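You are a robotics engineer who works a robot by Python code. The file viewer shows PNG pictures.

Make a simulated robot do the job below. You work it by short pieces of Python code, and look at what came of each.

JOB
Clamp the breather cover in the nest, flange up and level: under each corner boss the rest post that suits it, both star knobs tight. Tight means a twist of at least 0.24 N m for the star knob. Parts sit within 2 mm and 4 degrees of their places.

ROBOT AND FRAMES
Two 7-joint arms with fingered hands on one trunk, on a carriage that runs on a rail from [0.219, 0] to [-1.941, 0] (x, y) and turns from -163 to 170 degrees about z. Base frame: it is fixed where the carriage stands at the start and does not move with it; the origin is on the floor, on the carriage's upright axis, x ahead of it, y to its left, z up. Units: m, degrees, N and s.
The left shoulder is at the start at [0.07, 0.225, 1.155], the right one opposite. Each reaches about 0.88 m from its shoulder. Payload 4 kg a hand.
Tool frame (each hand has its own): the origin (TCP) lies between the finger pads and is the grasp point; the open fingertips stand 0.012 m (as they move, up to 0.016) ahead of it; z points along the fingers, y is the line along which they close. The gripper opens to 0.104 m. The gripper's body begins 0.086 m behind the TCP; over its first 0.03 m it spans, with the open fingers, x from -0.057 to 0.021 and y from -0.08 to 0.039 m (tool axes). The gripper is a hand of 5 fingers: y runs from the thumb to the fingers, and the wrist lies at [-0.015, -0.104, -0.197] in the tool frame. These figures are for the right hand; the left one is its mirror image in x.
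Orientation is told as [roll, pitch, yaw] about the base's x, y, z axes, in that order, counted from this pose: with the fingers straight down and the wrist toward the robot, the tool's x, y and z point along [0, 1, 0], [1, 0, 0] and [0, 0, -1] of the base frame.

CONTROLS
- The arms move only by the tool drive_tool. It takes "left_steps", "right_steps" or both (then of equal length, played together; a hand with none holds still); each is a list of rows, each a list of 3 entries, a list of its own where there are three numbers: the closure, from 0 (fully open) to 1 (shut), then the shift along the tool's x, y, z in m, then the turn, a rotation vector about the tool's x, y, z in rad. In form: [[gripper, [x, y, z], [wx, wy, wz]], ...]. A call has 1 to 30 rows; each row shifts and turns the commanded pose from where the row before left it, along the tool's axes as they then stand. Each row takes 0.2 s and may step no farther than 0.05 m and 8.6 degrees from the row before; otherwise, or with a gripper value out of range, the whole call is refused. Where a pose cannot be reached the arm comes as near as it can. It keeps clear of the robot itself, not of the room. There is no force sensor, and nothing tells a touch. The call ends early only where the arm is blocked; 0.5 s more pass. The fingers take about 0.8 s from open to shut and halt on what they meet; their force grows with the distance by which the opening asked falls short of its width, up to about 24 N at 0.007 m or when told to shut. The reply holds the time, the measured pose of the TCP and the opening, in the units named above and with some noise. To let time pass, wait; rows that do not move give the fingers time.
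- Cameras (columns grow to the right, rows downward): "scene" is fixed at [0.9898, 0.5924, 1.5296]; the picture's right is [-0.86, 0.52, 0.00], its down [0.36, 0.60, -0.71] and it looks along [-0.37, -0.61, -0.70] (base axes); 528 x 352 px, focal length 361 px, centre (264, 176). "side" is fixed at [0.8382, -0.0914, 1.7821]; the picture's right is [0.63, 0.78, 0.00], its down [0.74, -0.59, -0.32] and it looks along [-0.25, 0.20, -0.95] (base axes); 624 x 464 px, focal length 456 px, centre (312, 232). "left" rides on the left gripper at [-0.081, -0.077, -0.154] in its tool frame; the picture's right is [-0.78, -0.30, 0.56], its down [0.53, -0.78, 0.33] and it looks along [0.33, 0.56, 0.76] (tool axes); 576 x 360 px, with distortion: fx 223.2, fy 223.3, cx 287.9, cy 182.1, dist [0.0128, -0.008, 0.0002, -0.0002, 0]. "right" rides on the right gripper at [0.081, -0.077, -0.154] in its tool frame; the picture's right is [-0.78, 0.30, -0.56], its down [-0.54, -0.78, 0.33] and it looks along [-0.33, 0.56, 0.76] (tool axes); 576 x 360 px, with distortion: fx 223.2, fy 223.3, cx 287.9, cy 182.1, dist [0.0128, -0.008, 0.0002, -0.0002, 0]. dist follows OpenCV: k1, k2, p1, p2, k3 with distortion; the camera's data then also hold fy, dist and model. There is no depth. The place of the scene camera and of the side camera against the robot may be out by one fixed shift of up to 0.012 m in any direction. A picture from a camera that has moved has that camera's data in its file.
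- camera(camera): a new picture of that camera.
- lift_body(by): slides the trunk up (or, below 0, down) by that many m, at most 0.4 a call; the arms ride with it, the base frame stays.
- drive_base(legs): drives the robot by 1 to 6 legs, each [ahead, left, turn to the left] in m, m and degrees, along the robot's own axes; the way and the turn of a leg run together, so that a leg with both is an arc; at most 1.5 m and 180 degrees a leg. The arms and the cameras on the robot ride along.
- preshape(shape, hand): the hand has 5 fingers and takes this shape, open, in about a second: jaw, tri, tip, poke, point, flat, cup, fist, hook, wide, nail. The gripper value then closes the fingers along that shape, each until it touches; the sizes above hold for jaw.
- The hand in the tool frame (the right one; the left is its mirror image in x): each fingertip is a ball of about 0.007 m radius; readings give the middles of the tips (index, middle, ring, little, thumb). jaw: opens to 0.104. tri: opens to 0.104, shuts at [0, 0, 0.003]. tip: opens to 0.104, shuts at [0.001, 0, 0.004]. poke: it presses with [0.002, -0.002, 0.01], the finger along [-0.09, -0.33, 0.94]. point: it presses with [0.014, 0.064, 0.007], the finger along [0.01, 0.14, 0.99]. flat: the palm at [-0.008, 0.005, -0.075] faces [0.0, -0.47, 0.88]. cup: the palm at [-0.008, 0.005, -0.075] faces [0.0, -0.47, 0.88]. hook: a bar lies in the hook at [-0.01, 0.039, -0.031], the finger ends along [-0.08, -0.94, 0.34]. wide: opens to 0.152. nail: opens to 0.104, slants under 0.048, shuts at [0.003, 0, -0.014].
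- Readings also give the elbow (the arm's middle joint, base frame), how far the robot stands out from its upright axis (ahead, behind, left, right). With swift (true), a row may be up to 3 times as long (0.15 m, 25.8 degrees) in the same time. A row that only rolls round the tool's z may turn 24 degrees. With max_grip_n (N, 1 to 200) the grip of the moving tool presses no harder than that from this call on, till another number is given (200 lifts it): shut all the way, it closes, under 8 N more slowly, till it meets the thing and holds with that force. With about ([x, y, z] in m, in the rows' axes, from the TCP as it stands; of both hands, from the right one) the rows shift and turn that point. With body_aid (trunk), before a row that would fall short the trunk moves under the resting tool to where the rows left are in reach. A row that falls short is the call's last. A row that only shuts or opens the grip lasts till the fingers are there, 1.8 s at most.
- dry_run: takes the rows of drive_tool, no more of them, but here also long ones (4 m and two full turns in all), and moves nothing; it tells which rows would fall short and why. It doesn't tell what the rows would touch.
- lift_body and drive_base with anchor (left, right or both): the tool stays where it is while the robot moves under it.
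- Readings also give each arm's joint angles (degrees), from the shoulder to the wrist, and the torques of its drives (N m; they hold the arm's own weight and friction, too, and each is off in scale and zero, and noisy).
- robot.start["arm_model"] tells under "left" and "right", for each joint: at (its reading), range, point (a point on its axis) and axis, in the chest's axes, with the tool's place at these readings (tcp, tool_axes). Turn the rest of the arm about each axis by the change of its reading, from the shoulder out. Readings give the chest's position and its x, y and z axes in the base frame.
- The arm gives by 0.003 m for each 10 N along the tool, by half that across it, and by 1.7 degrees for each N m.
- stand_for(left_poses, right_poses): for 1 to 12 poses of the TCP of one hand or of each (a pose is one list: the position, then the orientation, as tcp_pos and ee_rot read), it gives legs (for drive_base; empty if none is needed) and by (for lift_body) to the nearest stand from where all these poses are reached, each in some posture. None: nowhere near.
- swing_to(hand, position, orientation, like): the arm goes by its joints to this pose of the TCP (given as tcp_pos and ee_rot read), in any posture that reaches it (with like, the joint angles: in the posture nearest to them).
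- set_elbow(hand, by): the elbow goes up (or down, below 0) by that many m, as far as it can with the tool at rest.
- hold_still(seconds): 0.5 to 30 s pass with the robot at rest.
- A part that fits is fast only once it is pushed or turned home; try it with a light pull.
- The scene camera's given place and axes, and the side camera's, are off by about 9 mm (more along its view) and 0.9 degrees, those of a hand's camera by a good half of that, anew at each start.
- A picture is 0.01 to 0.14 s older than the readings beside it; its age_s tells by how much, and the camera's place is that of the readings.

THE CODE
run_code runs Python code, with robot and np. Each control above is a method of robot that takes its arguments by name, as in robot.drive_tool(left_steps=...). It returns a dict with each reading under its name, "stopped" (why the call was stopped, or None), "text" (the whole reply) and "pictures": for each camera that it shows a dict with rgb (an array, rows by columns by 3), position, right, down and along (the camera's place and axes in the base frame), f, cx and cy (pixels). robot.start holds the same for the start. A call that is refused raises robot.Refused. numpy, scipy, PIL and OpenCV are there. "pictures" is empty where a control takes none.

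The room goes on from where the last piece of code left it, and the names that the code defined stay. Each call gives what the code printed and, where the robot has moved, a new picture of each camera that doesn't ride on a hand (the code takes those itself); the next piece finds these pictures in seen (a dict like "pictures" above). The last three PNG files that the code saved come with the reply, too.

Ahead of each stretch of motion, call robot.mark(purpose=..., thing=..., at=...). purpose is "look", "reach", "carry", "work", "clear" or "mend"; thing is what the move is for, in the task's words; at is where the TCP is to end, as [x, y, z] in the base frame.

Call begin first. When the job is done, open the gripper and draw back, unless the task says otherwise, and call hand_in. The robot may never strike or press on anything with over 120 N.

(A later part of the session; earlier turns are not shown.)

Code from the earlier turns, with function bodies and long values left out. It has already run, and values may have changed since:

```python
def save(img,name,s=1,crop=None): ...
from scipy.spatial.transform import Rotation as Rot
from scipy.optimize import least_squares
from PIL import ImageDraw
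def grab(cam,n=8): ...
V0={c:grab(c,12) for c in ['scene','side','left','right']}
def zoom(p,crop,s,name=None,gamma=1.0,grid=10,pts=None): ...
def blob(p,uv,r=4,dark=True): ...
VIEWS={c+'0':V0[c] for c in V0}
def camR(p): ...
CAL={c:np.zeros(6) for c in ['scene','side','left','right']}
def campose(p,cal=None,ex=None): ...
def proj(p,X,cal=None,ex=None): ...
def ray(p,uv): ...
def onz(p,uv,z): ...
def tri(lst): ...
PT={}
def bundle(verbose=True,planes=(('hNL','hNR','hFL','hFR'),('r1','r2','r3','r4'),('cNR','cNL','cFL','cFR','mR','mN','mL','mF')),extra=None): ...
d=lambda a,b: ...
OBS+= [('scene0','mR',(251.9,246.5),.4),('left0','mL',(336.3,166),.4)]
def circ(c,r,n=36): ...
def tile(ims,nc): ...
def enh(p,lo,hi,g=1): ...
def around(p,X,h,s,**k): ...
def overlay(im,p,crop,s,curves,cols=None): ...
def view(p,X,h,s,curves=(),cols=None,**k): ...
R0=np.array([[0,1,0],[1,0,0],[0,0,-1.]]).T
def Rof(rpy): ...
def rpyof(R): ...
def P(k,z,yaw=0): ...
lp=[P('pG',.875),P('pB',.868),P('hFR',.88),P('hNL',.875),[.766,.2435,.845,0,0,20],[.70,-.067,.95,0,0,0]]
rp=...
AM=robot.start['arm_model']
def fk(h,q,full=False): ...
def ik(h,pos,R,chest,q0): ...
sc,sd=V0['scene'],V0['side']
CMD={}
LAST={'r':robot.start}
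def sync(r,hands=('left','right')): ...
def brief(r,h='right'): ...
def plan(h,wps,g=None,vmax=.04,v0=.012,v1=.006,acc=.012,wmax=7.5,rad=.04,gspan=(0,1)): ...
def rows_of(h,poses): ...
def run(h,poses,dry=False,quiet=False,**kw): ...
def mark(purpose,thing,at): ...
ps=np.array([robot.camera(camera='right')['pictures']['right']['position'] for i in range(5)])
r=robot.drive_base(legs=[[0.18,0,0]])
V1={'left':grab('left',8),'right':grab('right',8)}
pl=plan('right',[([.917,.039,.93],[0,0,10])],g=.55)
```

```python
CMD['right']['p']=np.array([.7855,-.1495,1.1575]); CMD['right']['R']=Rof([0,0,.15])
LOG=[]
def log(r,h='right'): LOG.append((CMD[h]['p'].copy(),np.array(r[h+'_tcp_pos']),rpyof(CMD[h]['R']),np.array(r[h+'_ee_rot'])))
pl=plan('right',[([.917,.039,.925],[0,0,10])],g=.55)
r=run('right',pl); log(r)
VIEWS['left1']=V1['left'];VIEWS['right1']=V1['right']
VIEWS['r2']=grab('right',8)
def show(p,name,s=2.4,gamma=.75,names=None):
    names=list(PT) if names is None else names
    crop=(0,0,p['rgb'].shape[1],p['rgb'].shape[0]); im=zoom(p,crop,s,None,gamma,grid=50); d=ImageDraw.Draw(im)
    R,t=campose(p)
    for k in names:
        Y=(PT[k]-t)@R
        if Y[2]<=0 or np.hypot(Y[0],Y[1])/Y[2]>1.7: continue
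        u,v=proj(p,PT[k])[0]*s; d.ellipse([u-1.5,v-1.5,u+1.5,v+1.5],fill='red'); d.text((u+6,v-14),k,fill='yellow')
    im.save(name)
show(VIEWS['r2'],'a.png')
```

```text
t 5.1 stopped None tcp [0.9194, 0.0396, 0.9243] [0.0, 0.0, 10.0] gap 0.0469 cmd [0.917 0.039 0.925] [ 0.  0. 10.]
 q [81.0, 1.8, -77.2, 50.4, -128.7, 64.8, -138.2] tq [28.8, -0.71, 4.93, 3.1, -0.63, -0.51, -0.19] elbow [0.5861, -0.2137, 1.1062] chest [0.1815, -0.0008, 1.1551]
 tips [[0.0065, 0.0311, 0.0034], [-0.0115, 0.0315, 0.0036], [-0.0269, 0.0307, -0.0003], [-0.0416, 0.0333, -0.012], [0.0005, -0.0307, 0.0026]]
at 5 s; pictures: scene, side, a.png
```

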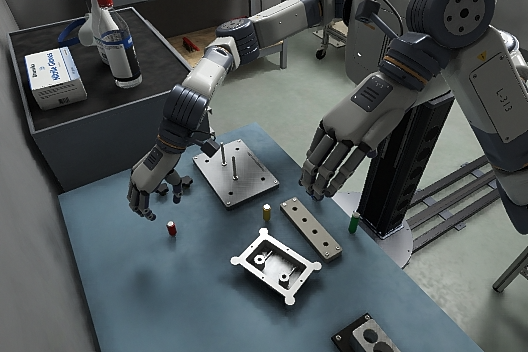

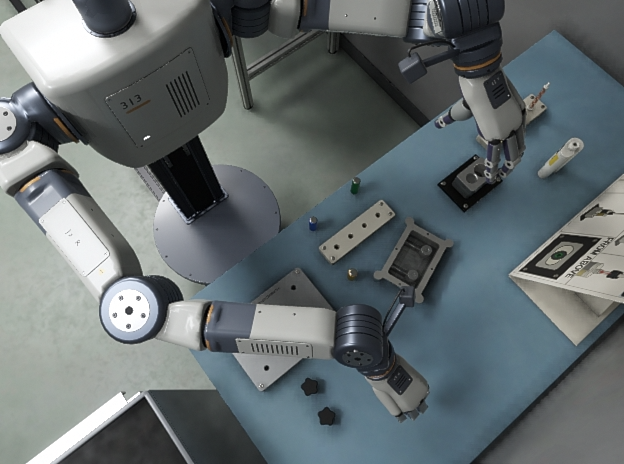

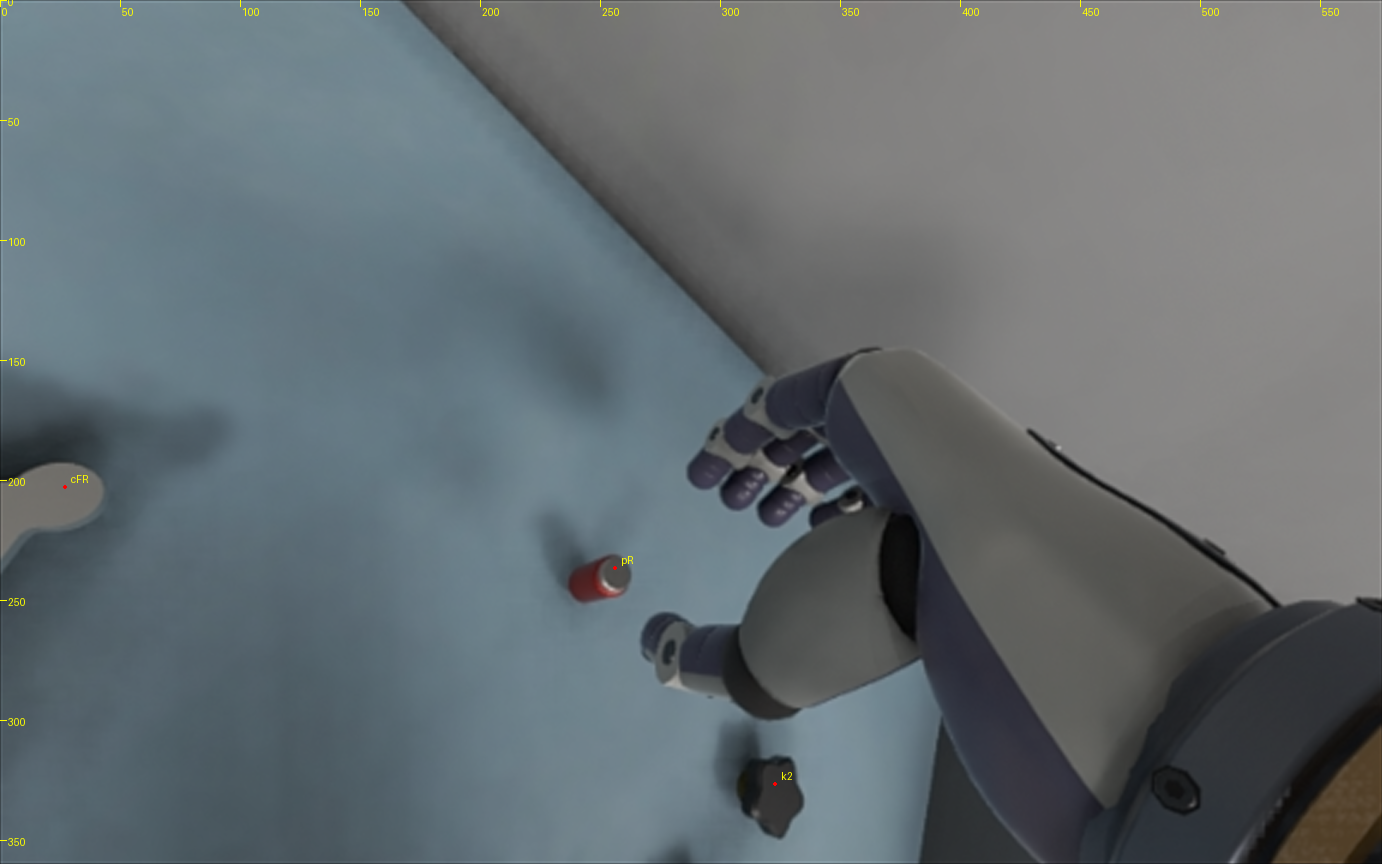

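```python
p=VIEWS['r2']; p['read']=r
def tipsw(r,h='right'): return np.array(r[h+'_tcp_pos'])+np.array(r[h+'_fingertips'])@Rof(r[h+'_ee_rot']).T
def sph(p,c,rad,n=24):
    _,t=campose(p); d=c-t; d/=np.linalg.norm(d); a=np.cross(d,[0,0,1]);a/=np.linalg.norm(a); b=np.cross(d,a); th=np.linspace(0,2*np.pi,n,endpoint=False)
    return c+rad*(np.outer(np.cos(th),a)+np.outer(np.sin(th),b))
crop=(225,175,345,290)
overlay(zoom(p,crop,10,None,.6),p,crop,10,[sph(p,c,.007) for c in tipsw(r)]).save('a.png')
show(VIEWS['left1'],'b.png'); show(VIEWS['right1'],'c.png')
```

```text
at 5 s; pictures: a.png, b.png, c.png
```

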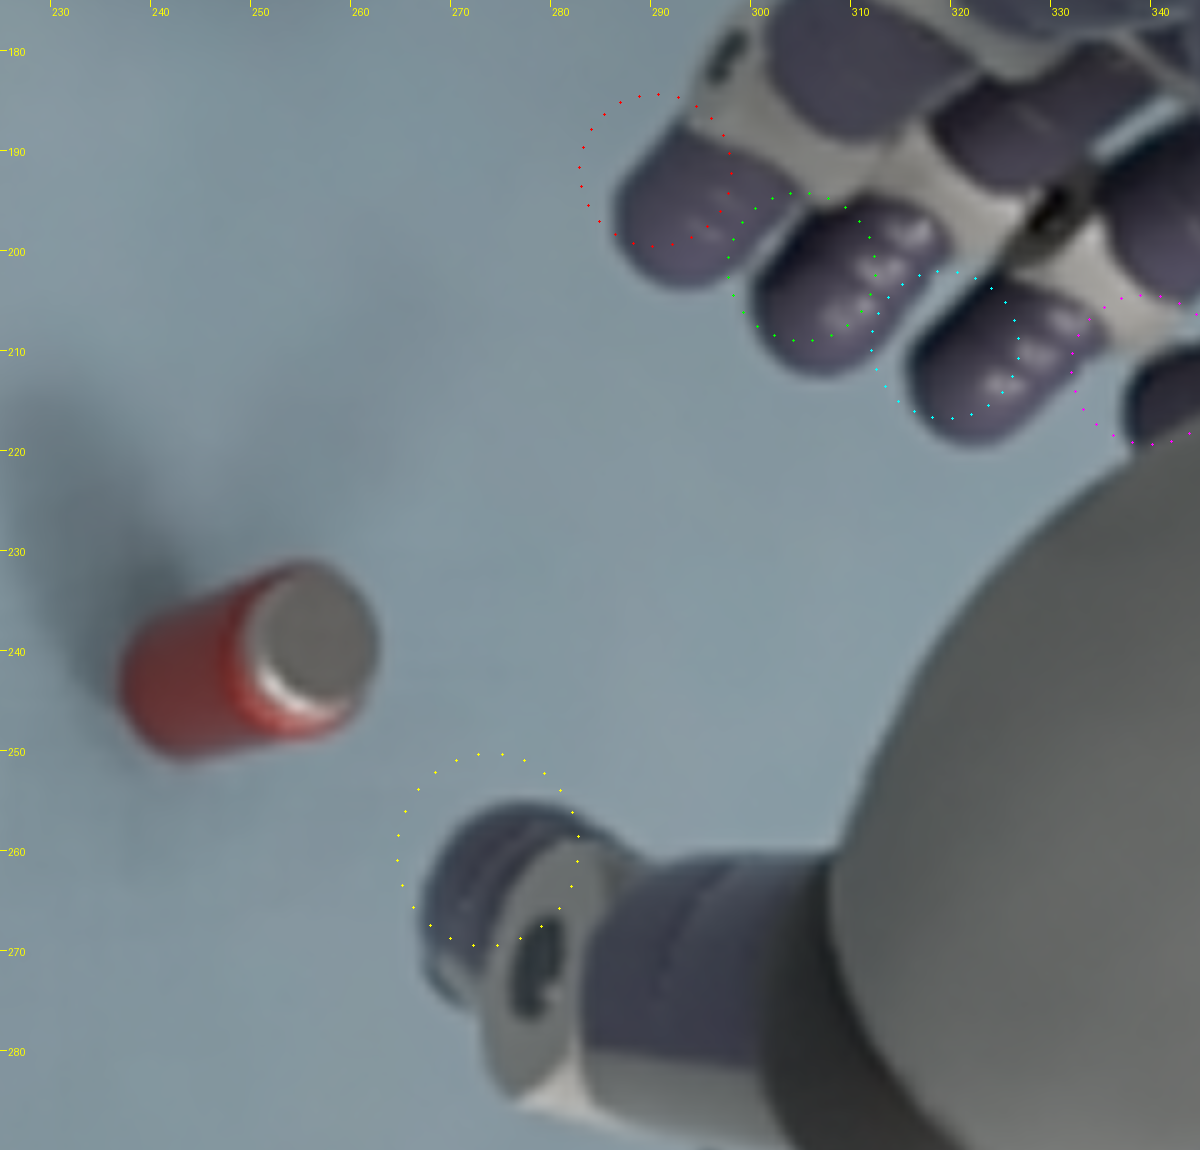

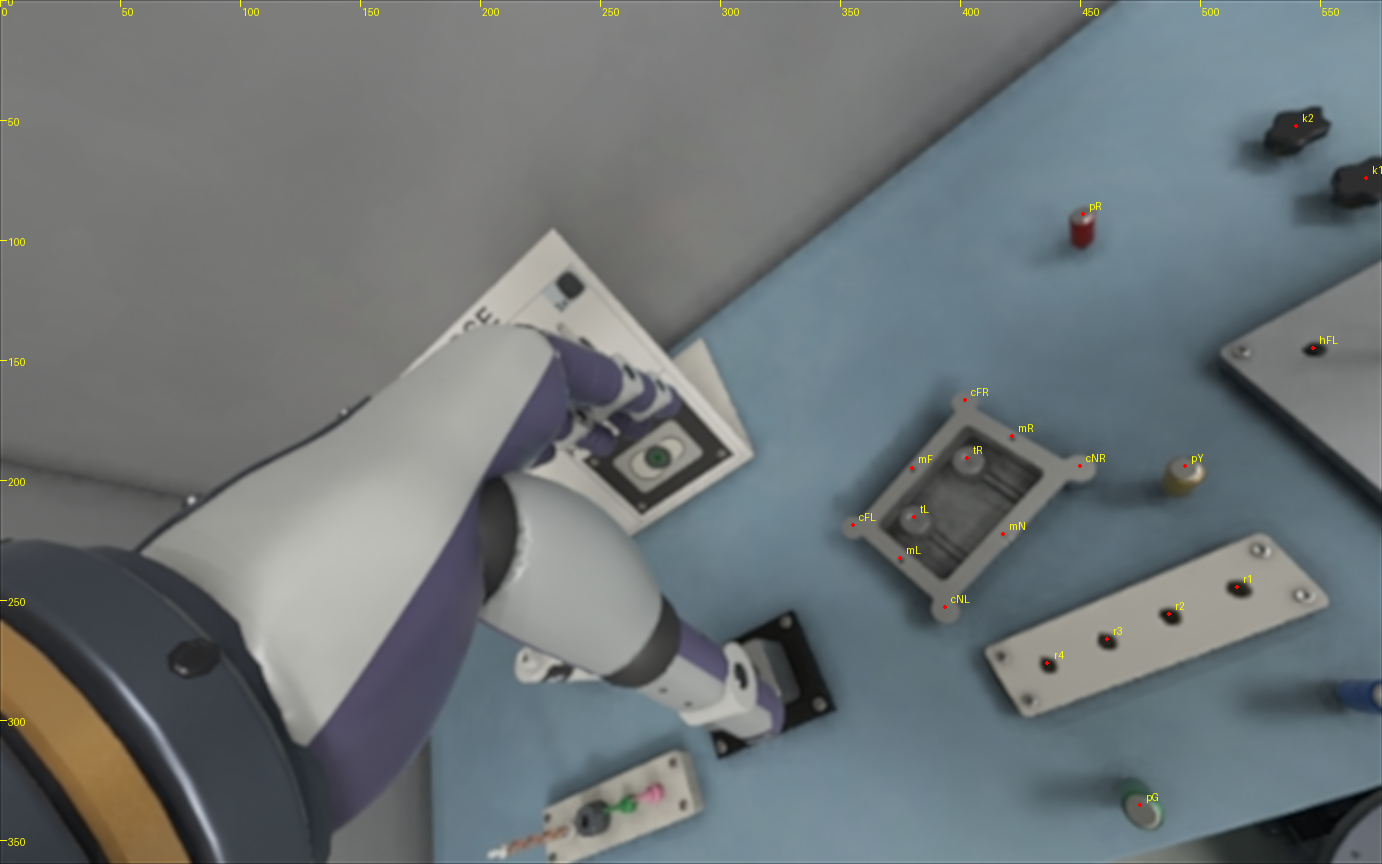

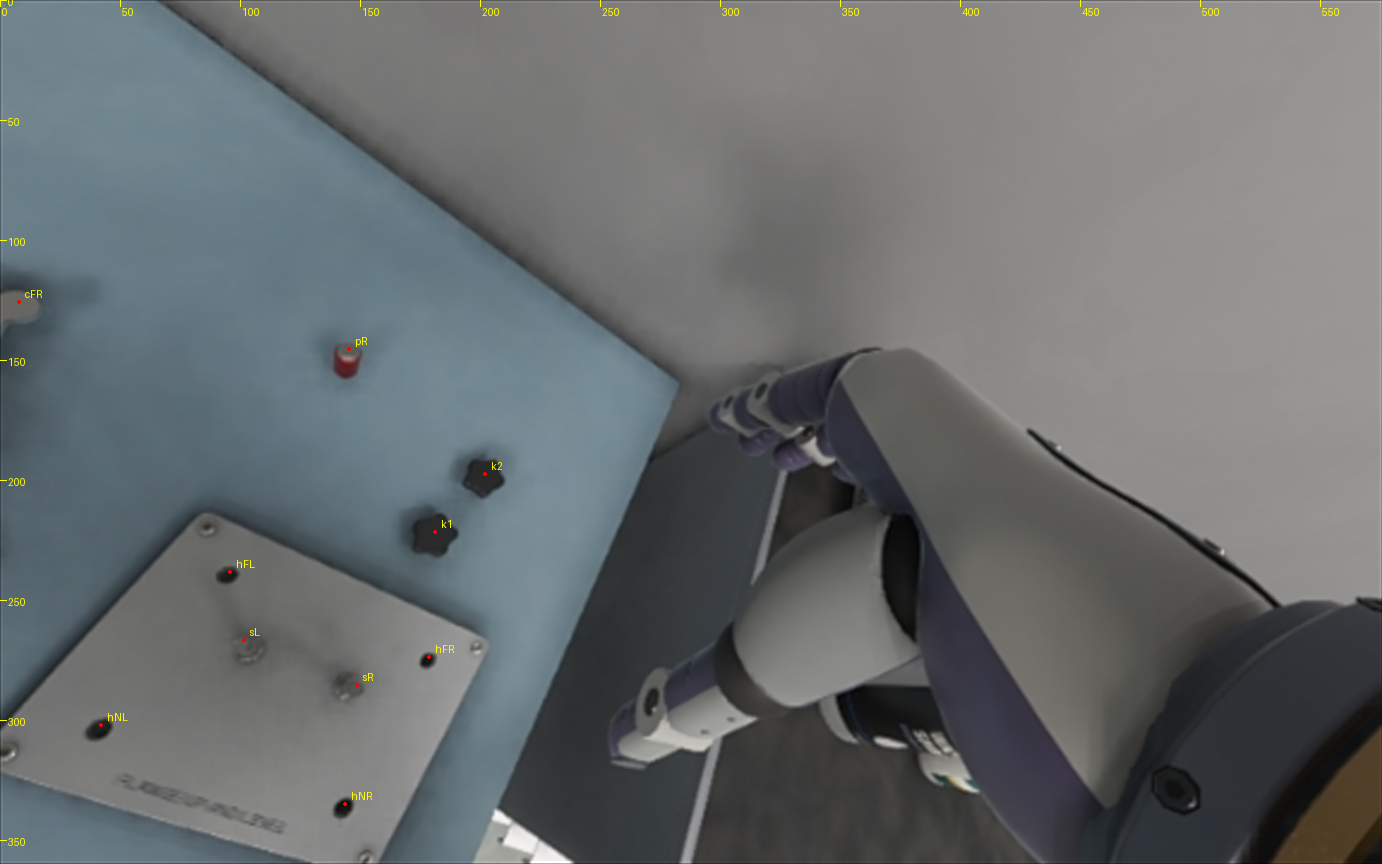

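```python
for v,rr in (('right0',robot.start),('r2',r)):
    p=VIEWS[v]; Rt=Rof(rr['right_ee_rot']); print(np.round(Rt.T@(p['position']-np.array(rr['right_tcp_pos'])),4),np.round(Rt.T@camR(p),4).T.tolist())
p=VIEWS['r2']; Rt=Rof(r['right_ee_rot'])
TC=dict(position=Rt.T@(p['position']-np.array(r['right_tcp_pos'])),right=Rt.T@p['right'],down=Rt.T@p['down'],along=Rt.T@p['along'],f=p['f'],fy=p['fy'],cx=p['cx'],cy=p['cy'],dist=p['dist'],cam='right')
TOBS=[(np.array(r['right_fingertips'][i]),uv,.7) for i,uv in ((0,(293.6,196.6)),(1,(307.4,205.3)),(2,(322.7,212.3)),(4,(276.6,264.5)))]
def autoadd(v,keys,r=4.5,sig=.35):
    p=VIEWS[v]
    for k in keys:
        q=blob(p,proj(p,PT[k])[0],r); OBS.append((v,k,q,sig))
autoadd('right1',['hNL','hNR','hFL','hFR'],6)
autoadd('left1',['hFL','r1','r2','r3','r4'],6,.5)
OBS+=[('right1','pR',(145.1,145.9),.5),('right1','k1',(181,222.4),.6),('right1','k2',(201.8,198.1),.6),('right1','cFR',(6.8,127),.7),
      ('left1','cFR',(402,167),.5),('left1','cNR',(450,195),.5),('left1','cFL',(355.5,219.5),.5),('left1','cNL',(394,254),.5),('left1','pR',(451.3,89.5),.5),('left1','pY',(494.4,195.4),.5),('left1','pG',(475.8,338),.6),
      ('r2','pR',(256.8,238.3),.4),('r2','cFR',(25,205.5),1.0),('r2','k2',(324.5,331.5),1.0)]
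def bundle(verbose=True,planes=(('hNL','hNR','hFL','hFR'),('r1','r2','r3','r4'),('cNR','cNL','cFL','cFR','mR','mN','mL','mF')),extra=None,showpts=None):
    names=sorted({k for _,k,_,_ in OBS}); names=[k for k in names if sum(1 for ob in OBS if ob[1]==k)>1]
    cams=list(CAL); hv=[v for v in VIEWS if VIEWS[v]['cam'] in('left','right') and any(ob[0]==v for ob in OBS)]
    X0=np.array([PT[k] if k in PT else tri([(VIEWS[v],uv) for v,kk,uv,_ in OBS if kk==k]) for k in names])
    x0=np.concatenate([np.concatenate([CAL[c] for c in cams]),np.concatenate([VIEWS[v].get('ex',np.zeros(6)) for v in hv]),X0.ravel()])
    idx={k:i for i,k in enumerate(names)}
    byv={v:[ob for ob in OBS if ob[0]==v and ob[1] in idx] for v in VIEWS}; byv={v:l for v,l in byv.items() if l}
    n0=24+6*len(hv)
    def res(x,det=False):
        X=x[n0:].reshape(-1,3); out=[];D={}
        for v,l in byv.items():
            p=VIEWS[v]; ci=cams.index(p['cam']); ex=x[24+6*hv.index(v):30+6*hv.index(v)] if v in hv else np.zeros(6)
            e=proj(p,X[[idx[ob[1]] for ob in l]],x[6*ci:6*ci+6],ex)-np.array([ob[2] for ob in l])
            if det: D[v]={ob[1]:np.round(ee,1).tolist() for ob,ee in zip(l,e)}
            out.append((e/np.array([ob[3] for ob in l])[:,None]).ravel())
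        e=proj(TC,np.array([t[0] for t in TOBS]),x[18:24])-np.array([t[1] for t in TOBS]); out.append((e/np.array([t[2] for t in TOBS])[:,None]).ravel())
        if det: D['tips']={i:np.round(ee,1).tolist() for i,ee in enumerate(e)}
        for ci,c in enumerate(cams):
            s=[.009,.009,.012]+[np.radians(.7)]*3 if c in('scene','side') else [.003]*3+[np.radians(.4)]*3
            out.append(x[6*ci:6*ci+6]/s)
        for i,v in enumerate(hv): out.append(x[24+6*i:30+6*i]/([VIEWS[v].get('sp',.0009)]*3+[np.radians(.08)]*3))
        for pl in planes:
            z=X[[idx[k] for k in pl if k in idx],2]; out.append((z-z.mean())/.0001)
        if extra: out.append(extra({k:X[idx[k]] for k in names}))
        return D if det else np.concatenate(out)
    s=least_squares(res,x0,x_scale=0.001,loss='soft_l1',f_scale=2,max_nfev=30)
    for ci,c in enumerate(cams): CAL[c]=s.x[6*ci:6*ci+6]
    for i,v in enumerate(hv): VIEWS[v]['ex']=s.x[24+6*i:30+6*i]
    C=np.linalg.inv(s.jac.T@s.jac); sd=np.sqrt(np.diag(C))[n0:].reshape(-1,3)
    for k in names: PT[k]=s.x[n0:].reshape(-1,3)[idx[k]]
    if verbose:
        print('cost',round(s.cost,1),len(s.fun)-len(s.x))
        for c in cams: print(c,np.round(CAL[c][:3]*1000,1),np.round(np.degrees(CAL[c][3:]),2))
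        for v in hv: print(' ex',v,np.round(VIEWS[v]['ex'][:3]*1000,1),np.round(np.degrees(VIEWS[v]['ex'][3:]),2))
        for k in names:
            if showpts is None or k in showpts: print(k,np.round(PT[k],4),np.round(sd[idx[k]]*1000,1))
        D=res(s.x,True)
        for v in D:
            b={k:e for k,e in D[v].items() if np.hypot(*e)>0.8}
            if b: print(v,b)
bundle()
print(d('hNL','hNR'),d('hFL','hFR'),d('hNL','hFL'),d('hNR','hFR'),d('sL','sR'))
```

```text
[ 0.0823 -0.0763 -0.1544] [[-0.7764, 0.2947, -0.5569], [-0.5337, -0.7775, 0.3327], [-0.335, 0.5555, 0.761]]
[ 0.0814 -0.0785 -0.1547] [[-0.7756, 0.2961, -0.5574], [-0.535, -0.7769, 0.3318], [-0.3348, 0.5556, 0.7611]]
cost 25.7 180
scene [-9.1  1.7 16.8] [-0.56 -0.13  0.46]
side [-3.3 -4.9 -3.6] [ 0.05  0.18 -0.32]
left [-0.6  0.8  0.3] [-0.15 -0.15  0.09]
right [-2.3 -4.5  0.9] [ 0.17 -0.07 -0.17]
 ex left0 [-0.2  0.2  0.2] [0.01 0.   0.  ]
 ex right0 [-0.2 -0.2  0.1] [-0.03  0.01  0.02]
 ex left1 [ 0.2 -0.1 -0.3] [-0. -0. -0.]
 ex right1 [ 0.3  0.3 -0.2] [ 0.01 -0.01 -0.03]
 ex r2 [-0.  -0.1  0.2] [ 0.   -0.    0.02]
cFL [0.787  0.3274 0.8523] [1.6 1.6 2.2]
cFR [0.8357 0.1942 0.8523] [1.4 1.2 2.2]
cNL [0.6969 0.2945 0.8523] [1.5 1.6 2.2]
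cNR [0.7455 0.161  0.8523] [1.3 1.3 2.2]
hFL [0.7489 0.0066 0.8356] [1.2 1.2 2.2]
hFR [ 0.749  -0.1352  0.8356] [1.3 1.4 2.2]
hNL [0.6531 0.0062 0.8356] [1.2 1.3 2.2]
hNR [ 0.6533 -0.1354  0.8356] [1.3 1.4 2.2]
k1 [ 0.8301 -0.0891  0.8438] [1.5 1.3 2.4]
k2 [ 0.8929 -0.0975  0.8434] [1.5 1.4 2.3]
mF [0.8066 0.2595 0.8523] [1.5 1.4 2.2]
mL [0.7443 0.3058 0.8523] [1.5 1.5 2.2]
mN [0.7264 0.2301 0.8523] [1.3 1.4 2.2]
mR [0.7888 0.1835 0.8523] [1.4 1.2 2.2]
pB [0.5729 0.1248 0.8819] [1.3 1.5 2.5]
pG [0.5615 0.2533 0.8905] [1.4 1.6 2.6]
pR [0.9185 0.0409 0.8646] [1.5 1.1 2.2]
pY [0.7108 0.1185 0.8728] [1.3 1.2 2.3]
r1 [0.6408 0.1353 0.8378] [1.3 1.4 2.3]
r2 [0.6406 0.1754 0.8378] [1.3 1.4 2.3]
r3 [0.6404 0.215  0.8378] [1.4 1.5 2.3]
r4 [0.6401 0.255  0.8378] [1.4 1.5 2.3]
sL [ 0.7155 -0.0323  0.9123] [1.3 1.2 2.2]
sR [ 0.7152 -0.096   0.9124] [1.3 1.4 2.4]
tL [0.7685 0.2793 0.8531] [1.5 1.5 2.4]
tR [0.7904 0.2193 0.853 ] [1.5 1.4 2.4]
r2 {'k2': [0.1, -1.3]}
tips {0: [-0.4, -0.9], 2: [-0.6, 0.8]}
141.5 141.8 95.8 95.8 63.7
at 5 s; pictures: none, as the robot has not moved
```

```python
TC['position']=np.array([.081,-.077,-.154])
Rtc=camR(TC); U,_,Vt=np.linalg.svd(Rtc); Rtc=U@Vt
def tcp_of(p):
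    R=camR(p)@Rtc.T; U,_,Vt=np.linalg.svd(R); R=U@Vt
    return p['position']-R@TC['position'],R
for v in ('right0','right1','r2'):
    a,b=tcp_of(VIEWS[v]); print(v,np.round(a,4),np.round(rpyof(b),2))
for v in VIEWS: VIEWS[v]['sp']=.0004
bundle(showpts=['pR','hNR','hFR','hNL','hFL','sL','sR'])
print(d('hNL','hNR'),d('hFL','hFR'),d('hNL','hFL'),d('hNR','hFR'),d('sL','sR'))
p=VIEWS['r2'];top=PT['pR']
view(p,top-[0,0,.015],22,20,[circ(top,.0068,24),circ(top-[0,0,.003],.009,24),circ([top[0],top[1],.829],.009,24)],gamma=.6,grid=5).save('a.png')
```

```text
right0 [ 0.6064 -0.1495  1.1567] [ 0.04 -0.03  0.02]
right1 [ 0.7857 -0.1489  1.1573] [ 0.03 -0.05  0.15]
r2 [0.9179 0.0397 0.925 ] [-0. -0. 10.]
cost 26.0 180
scene [-8.7  1.1 17.5] [-0.55 -0.1   0.46]
side [-3.5 -5.5 -3.2] [ 0.07  0.15 -0.29]
left [-0.4  1.4 -0.3] [-0.14 -0.13  0.1 ]
right [-2.7 -3.7  0.1] [ 0.17 -0.04 -0.15]
 ex left0 [-0.1  0.1  0.1] [0.02 0.   0.  ]
 ex right0 [-0.1 -0.1  0. ] [-0.04  0.02  0.02]
 ex left1 [ 0.  -0.  -0.1] [-0.01 -0.   -0.  ]
 ex right1 [ 0.1  0.1 -0.1] [ 0.03 -0.02 -0.03]
 ex r2 [-0.  -0.   0.1] [-0.   -0.    0.02]
hFL [0.7478 0.0066 0.836 ] [1.1 1.1 1.9]
hFR [ 0.7478 -0.1352  0.836 ] [1.2 1.2 1.9]
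hNL [0.652  0.0062 0.836 ] [1.  1.2 1.9]
hNR [ 0.6521 -0.1353  0.836 ] [1.1 1.3 1.9]
pR [0.9173 0.0409 0.8649] [1.2 1.  1.9]
sL [ 0.7144 -0.0323  0.9126] [1.1 1.1 2. ]
sR [ 0.7141 -0.0959  0.9127] [1.2 1.2 2.2]
r2 {'k2': [0.1, -1.3]}
tips {0: [-0.4, -0.9], 2: [-0.5, 0.8]}
141.5 141.8 95.8 95.7 63.6
at 5 s; pictures: a.png
```

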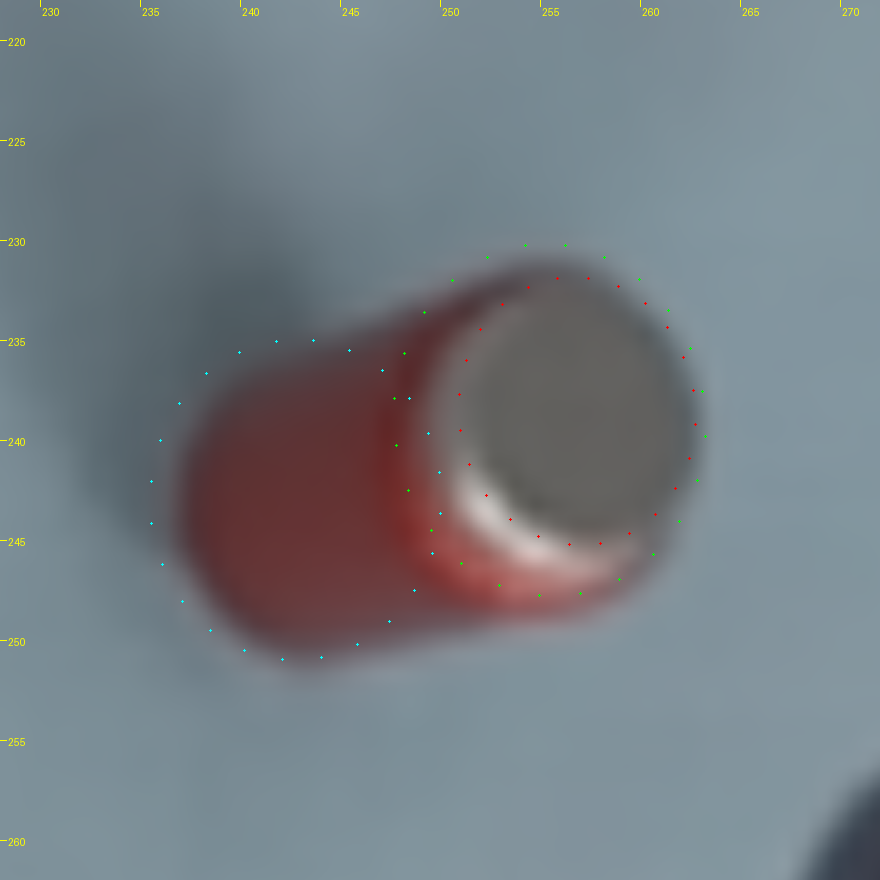

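```python
def look(name,n=6,resync=True):
    p=grab('right',n); p['sp']=.0004; VIEWS[name]=p; a,b=tcp_of(p); p['tcp']=a;p['Rt']=b; p['read']=LAST['r']
    print(name,'tcp(cam)',np.round(a,4),np.round(rpyof(b),2),'minus cmd',np.round((a-CMD['right']['p'])*1000,1))
    if resync: CMD['right']['p']=a; CMD['right']['R']=b
    return p
a,b=tcp_of(VIEWS['r2']); CMD['right']['p']=a; CMD['right']['R']=b
GOFF=np.array([-.0025,.001,0])
def grasp_at(X,z,yaw,off=None):
    off=GOFF if off is None else off
    t=np.array([X[0],X[1],z])-Rof([0,0,yaw])@off; return t
t=grasp_at(PT['pR'],.857,10); mark('reach','red rest post',t)
r=run('right',plan('right',[(t,[0,0,10])],g=.62,vmax=.025))
p=look('r3'); top=PT['pR']
def tipc(p): return [sph(p,p['tcp']+p['Rt']@np.array(c),.007) for c in p['read']['right_fingertips']]
view(p,top-[0,0,.012],48,11,[circ(top,.0068,24),circ(top-[0,0,.003],.009,24),circ([top[0],top[1],.831],.009,24)]+tipc(p),gamma=.6,grid=10).save('a.png')
```

```text
t 6.7 stopped None tcp [0.9171, 0.042, 0.8569] [-0.1, 0.0, 9.9] gap 0.0401 cmd [0.9159 0.0432 0.857 ] [ 0.  0. 10.]
 q [74.7, 0.2, -78.4, 47.2, -133.4, 59.0, -136.8] tq [29.07, -1.22, 4.63, 3.39, -0.62, -0.59, -0.16] elbow [0.5787, -0.2059, 1.0702] chest [0.1804, 0.0004, 1.1576]
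 tips [[0.0058, 0.0269, 0.004], [-0.0108, 0.0267, 0.0047], [-0.0269, 0.0272, -0.0006], [-0.0422, 0.0293, -0.012], [-0.0007, -0.0281, 0.0031]]
r3 tcp(cam) [0.9159 0.0434 0.8564] [-0.05 -0.02 10.02] minus cmd [ 0.   0.3 -0.6]
at 7 s; pictures: scene, side, a.png
```

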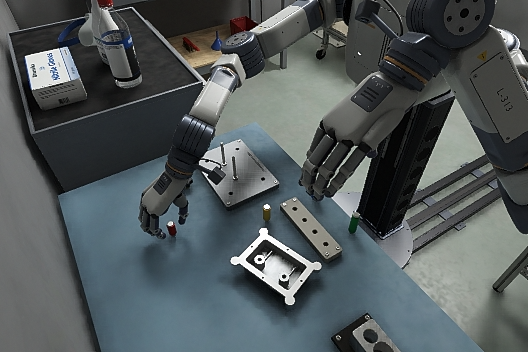

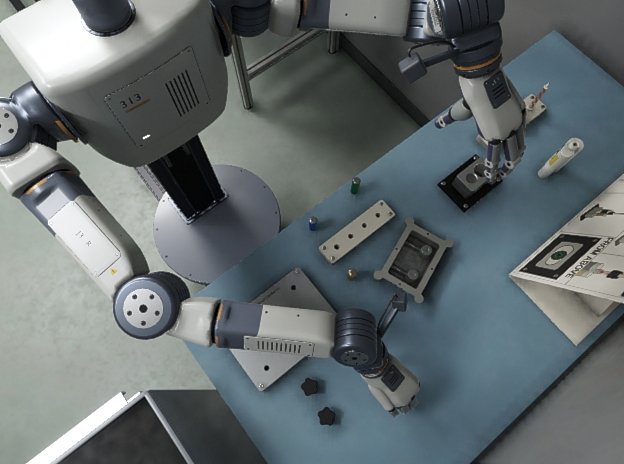

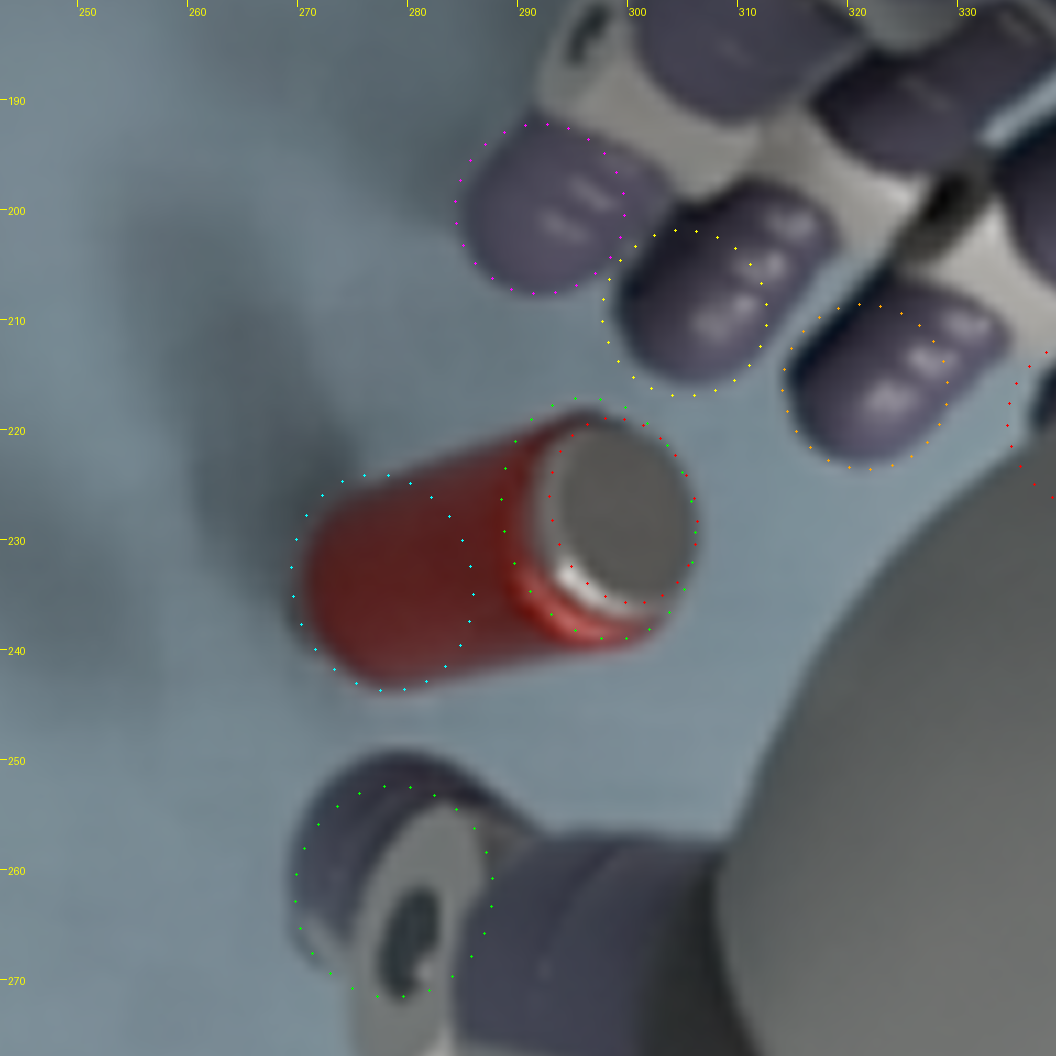

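```python
OBS.append(('r3','pR',(299.8,227.5),.3))
def grip(gs,quiet=False,**kw):
    c=CMD['right']; return run('right',[(c['p'],c['R'],g) for g in gs],quiet=quiet,**kw)
r=grip([1.0],max_grip_n=7)
p=look('r4',resync=False)
view(p,top-[0,0,.012],48,11,[circ(top,.0068,24),circ(top-[0,0,.003],.009,24),circ([top[0],top[1],.831],.009,24)]+tipc(p),gamma=.6,grid=10).save('a.png')
```

```text
t 8.6 stopped None tcp [0.9171, 0.042, 0.857] [-0.1, 0.0, 9.9] gap 0.0097 cmd [0.9159 0.0434 0.8564] [-0. -0. 10.]
 q [74.7, 0.2, -78.3, 47.2, -133.4, 59.0, -136.8] tq [29.23, -1.46, 5.16, 2.96, -0.56, -0.68, -0.23] elbow [0.5787, -0.2059, 1.0702] chest [0.1805, 0.0005, 1.1576]
 tips [[0.0068, 0.0096, 0.0038], [-0.0108, 0.0112, 0.0032], [-0.0275, 0.0034, -0.0005], [-0.0431, 0.0071, -0.0117], [-0.0003, -0.0149, 0.0033]]
r4 tcp(cam) [0.9159 0.0434 0.8565] [-5.000e-02 -1.000e-02  1.002e+01] minus cmd [-0.  -0.   0.1]
at 9 s; pictures: scene, side, a.png
```

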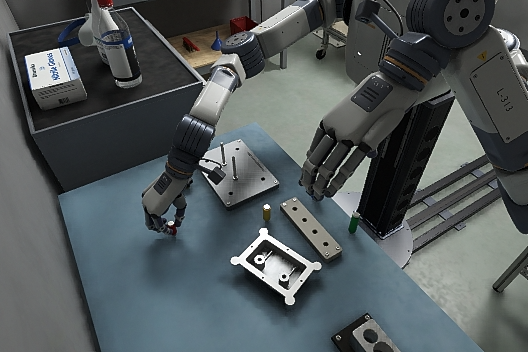

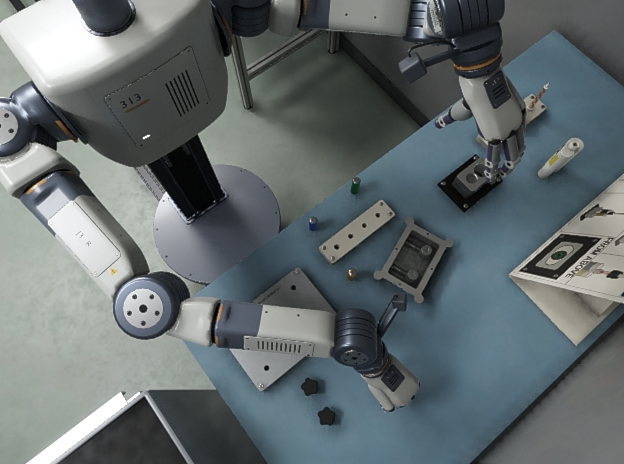

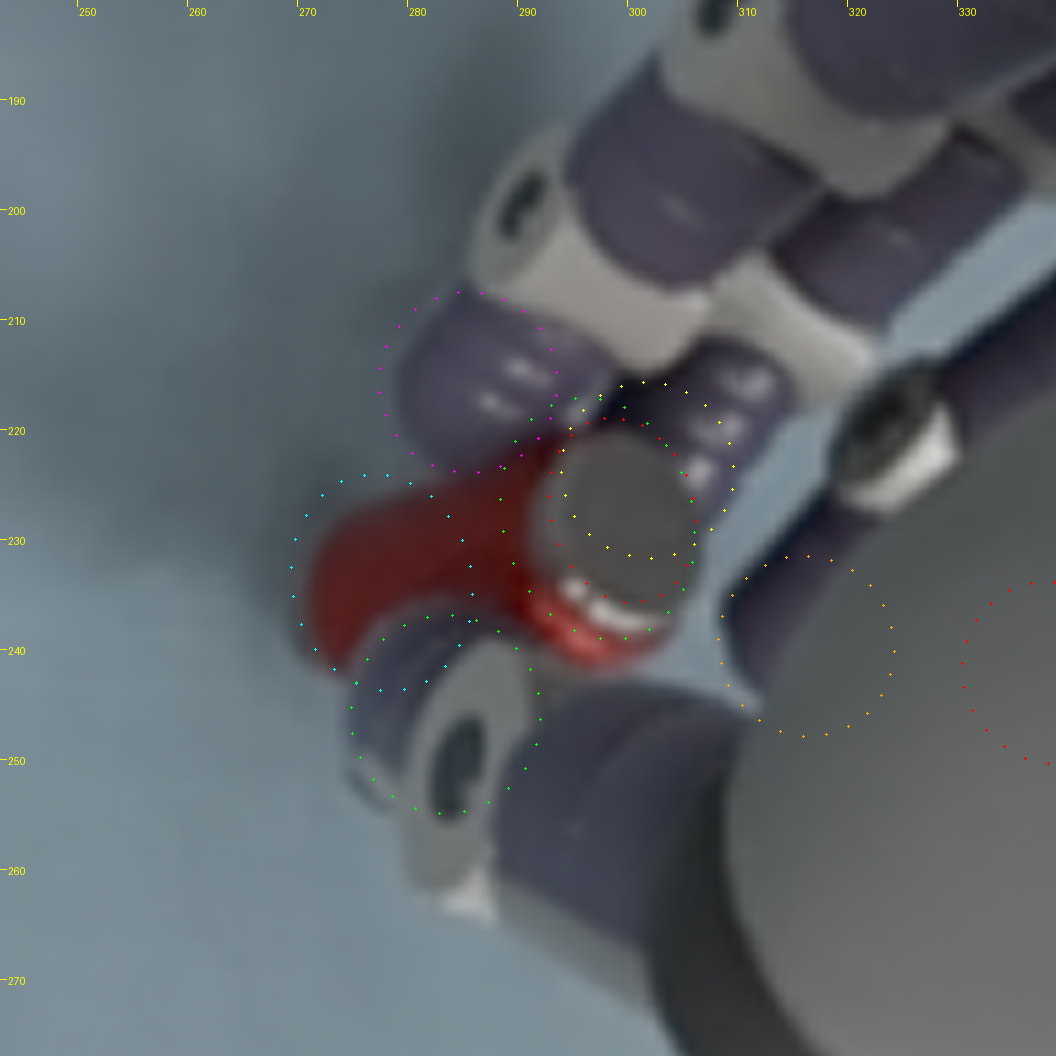

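```python
c=CMD['right']['p'].copy()
OFF=np.array([-.0025,-.0006,0])
t=grasp_at(PT['hNR'],.890,-10,OFF); mark('carry','red rest post',[t[0],t[1],.862])
pl=plan('right',[([c[0],c[1],.92],None),([.80,-.035,.972],[0,0,0]),([t[0],t[1],.972],[0,0,-10]),(t,None)],vmax=.045,v0=.01,rad=.04)
print(np.round([q[0] for q in pl],3))
r=run('right',pl)
p=look('r5'); show(p,'a.png',names=[k for k in PT if k!='pR'])
view(p,PT['hNR']+[0,0,.03],45,12,[circ(PT['hNR'],.005,24)],gamma=.6,grid=10).save('b.png')
```

```text
[[ 0.916  0.043  0.866]
 [ 0.916  0.043  0.886]
 [ 0.908  0.038  0.916]
 [ 0.878  0.018  0.937]
 [ 0.845 -0.004  0.952]
 [ 0.812 -0.027  0.965]
 [ 0.778 -0.05   0.972]
 [ 0.743 -0.073  0.972]
 [ 0.707 -0.097  0.972]
 [ 0.673 -0.12   0.97 ]
 [ 0.654 -0.133  0.941]
 [ 0.653 -0.133  0.912]
 [ 0.653 -0.133  0.896]
 [ 0.653 -0.133  0.89 ]]
t 11.8 stopped None tcp [0.6536, -0.1335, 0.8902] [-0.1, 0.3, -10.1] gap 0.0092 cmd [ 0.6531 -0.1329  0.89  ] [  0.   0. -10.]
 q [68.6, 43.6, -79.8, 129.3, -142.0, 97.1, -90.6] tq [17.99, 1.93, 5.94, 2.56, -0.94, -0.15, -0.17] elbow [0.4975, -0.4456, 1.0593] chest [0.1801, 0.0001, 1.1521]
 tips [[0.0068, 0.0096, 0.0038], [-0.0108, 0.0112, 0.0032], [-0.0275, 0.0034, -0.0005], [-0.0431, 0.0071, -0.0117], [-0.0003, -0.0149, 0.0033]]
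r5 tcp(cam) [ 0.6537 -0.1335  0.89  ] [ -0.14   0.25 -10.14] minus cmd [ 0.6 -0.6 -0. ]
at 12 s; pictures: scene, side, a.png, b.png
```

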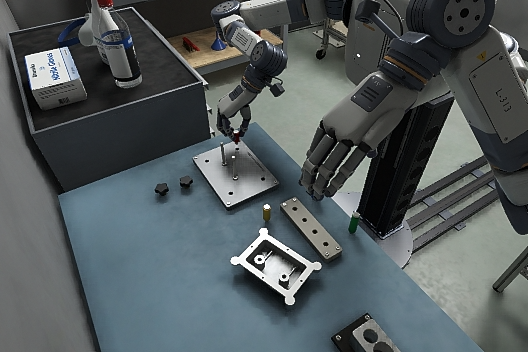

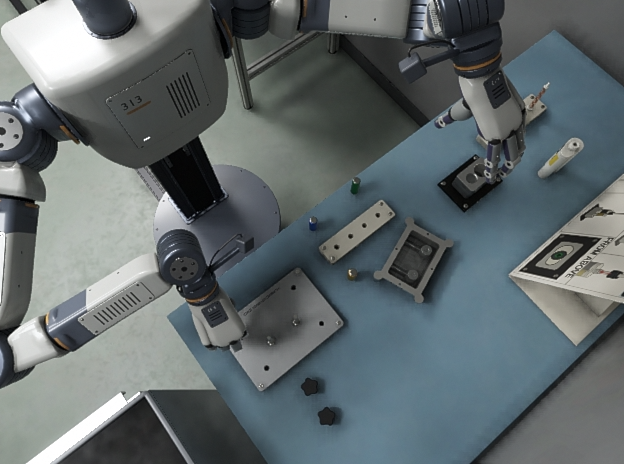

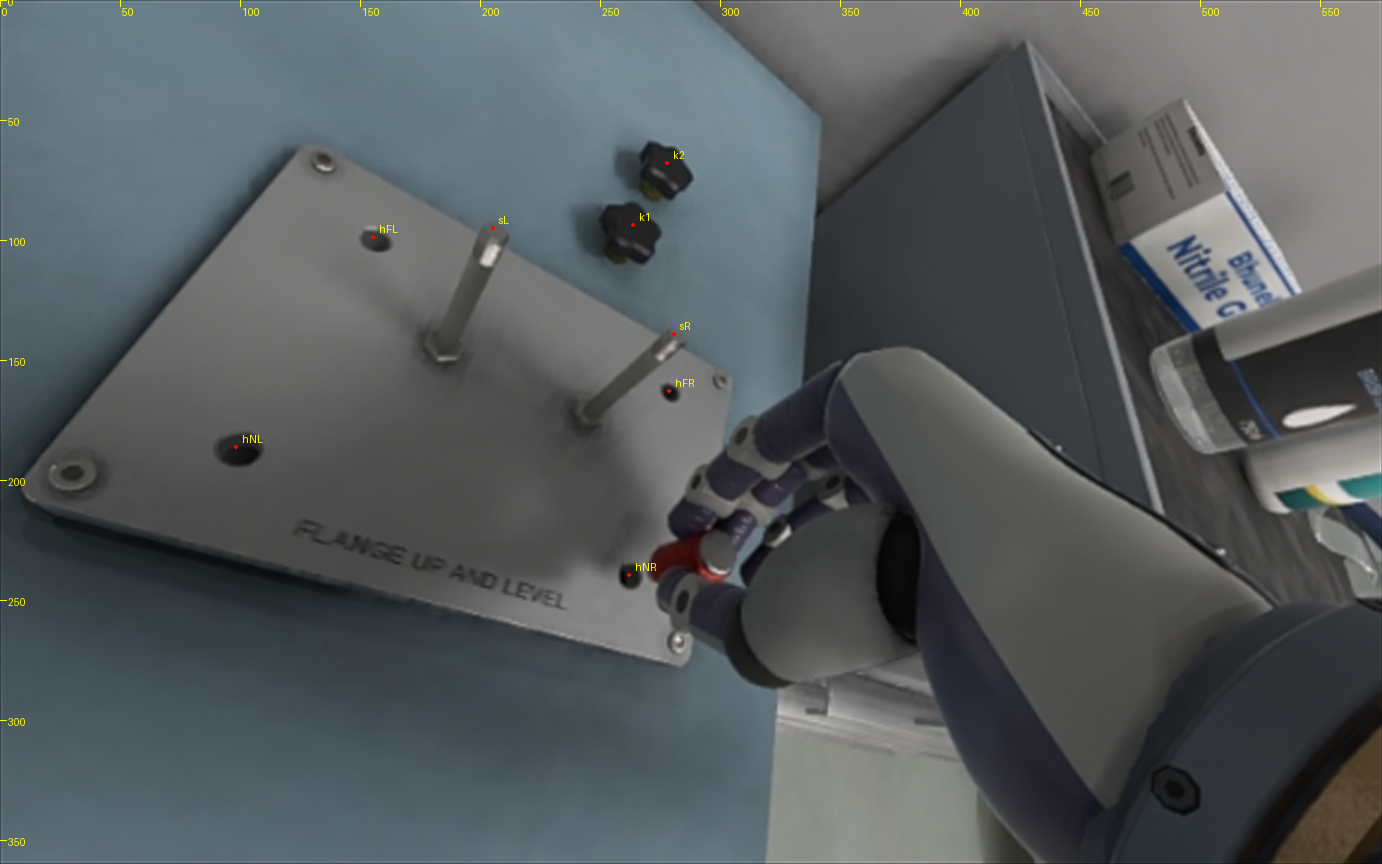

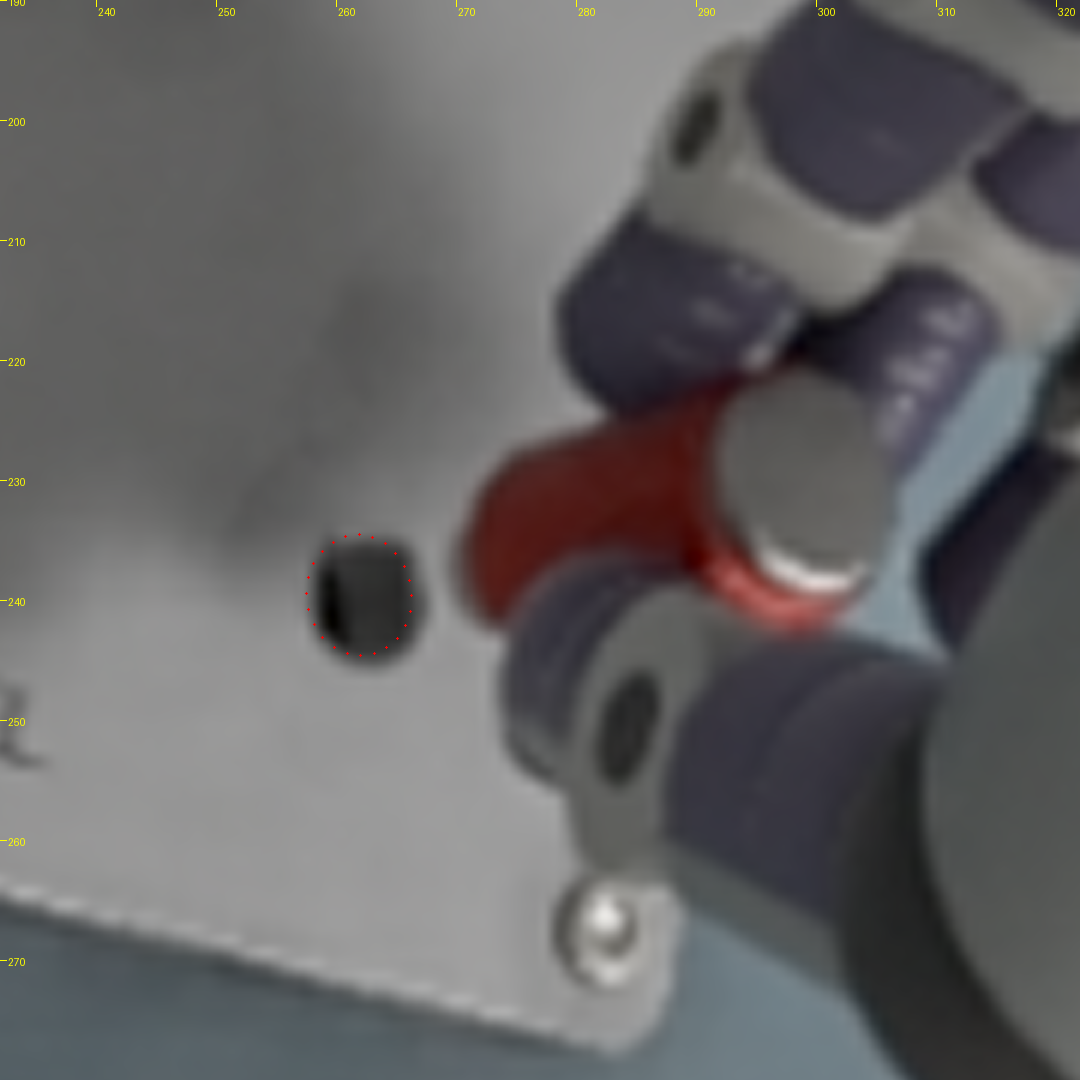

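```python
from scipy.ndimage import map_coordinates, gaussian_filter1d
def samp(p,X,ch=None):
    uv=proj(p,X); g=p['f32'].mean(2) if ch is None else p['f32']@np.array(ch)
    return map_coordinates(g,[uv[:,1]-.5,uv[:,0]-.5],order=3,mode='nearest')
def fitcirc(p,C,rad,sign=1,w=.0025,ang=None,ch=None,fixr=False,ex=(1,0,0),ey=(0,1,0)):
    C=np.array(C,float); ex=np.array(ex);ey=np.array(ey)
    for it in range(3):
        pts=[];wt=[]
        for a in (np.radians(np.arange(0,360,10)) if ang is None else np.radians(ang)):
            rs=np.linspace(rad-w,rad+w,41); u=np.cos(a)*ex+np.sin(a)*ey
            gr=np.gradient(gaussian_filter1d(samp(p,C+np.outer(rs,u),ch),2)); gr=gr*sign if sign else abs(gr)
            i=np.argmax(gr); ww=np.clip(gr-.6*gr[i],0,None)*(abs(np.arange(41)-i)<9)
            if gr[i]<=0: continue
            rr=(ww*rs).sum()/ww.sum(); pts.append([rr*np.cos(a),rr*np.sin(a)])
        pts=np.array(pts)
        s=least_squares(lambda x:(np.hypot(pts[:,0]-x[0],pts[:,1]-x[1])-(rad if fixr else x[2]))*1000,[0,0,rad],loss='soft_l1',f_scale=.15,x_scale=.001)
        C=C+s.x[0]*ex+s.x[1]*ey; rad=rad if fixr else s.x[2]
    return C,rad,np.median(abs(s.fun))
def addcirc(v,k,rad,sig=.25,**kw):
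    C,rr,e=fitcirc(VIEWS[v],PT[k],rad,**kw); print(v,k,'d',np.round((C-PT[k])*1000,1),'r',round(rr*1000,2),'e',round(e,2))
    OBS[:]=[ob for ob in OBS if (ob[0],ob[1])!=(v,k)]; OBS.append((v,k,proj(VIEWS[v],C)[0],sig))
for k in ['hNL','hNR','hFL','hFR']: addcirc('r5',k,.005)
p=VIEWS['r5']
ims=[view(p,PT[k]-[0,0,dz],16,14,[circ(PT[k]-[0,0,dz],rr,24)],gamma=.6,grid=5) for k,dz,rr in [('sL',0,.004),('sR',0,.004),('sL',.0766,.008),('sR',.0766,.008),('hFL',0,.005),('hNL',0,.005)]]
tile(ims,3).save('a.png')
ims=[view(p,PT[k]-[0,0,.01],20,14,[circ(PT[k],.016,24),circ(PT[k]-[0,0,.024],.008,24)],gamma=.45,grid=5) for k in ('k1','k2')]
tile(ims,2).save('b.png')
```

```text
r5 hNL d [-0.4 -1.1  0. ] r 5.65 e 0.13
r5 hNR d [-0.2 -1.   0. ] r 5.56 e 0.15
r5 hFL d [-1.  -1.6  0. ] r 5.16 e 0.15
r5 hFR d [-0.8 -0.9  0. ] r 5.14 e 0.17
at 12 s; pictures: a.png, b.png
```

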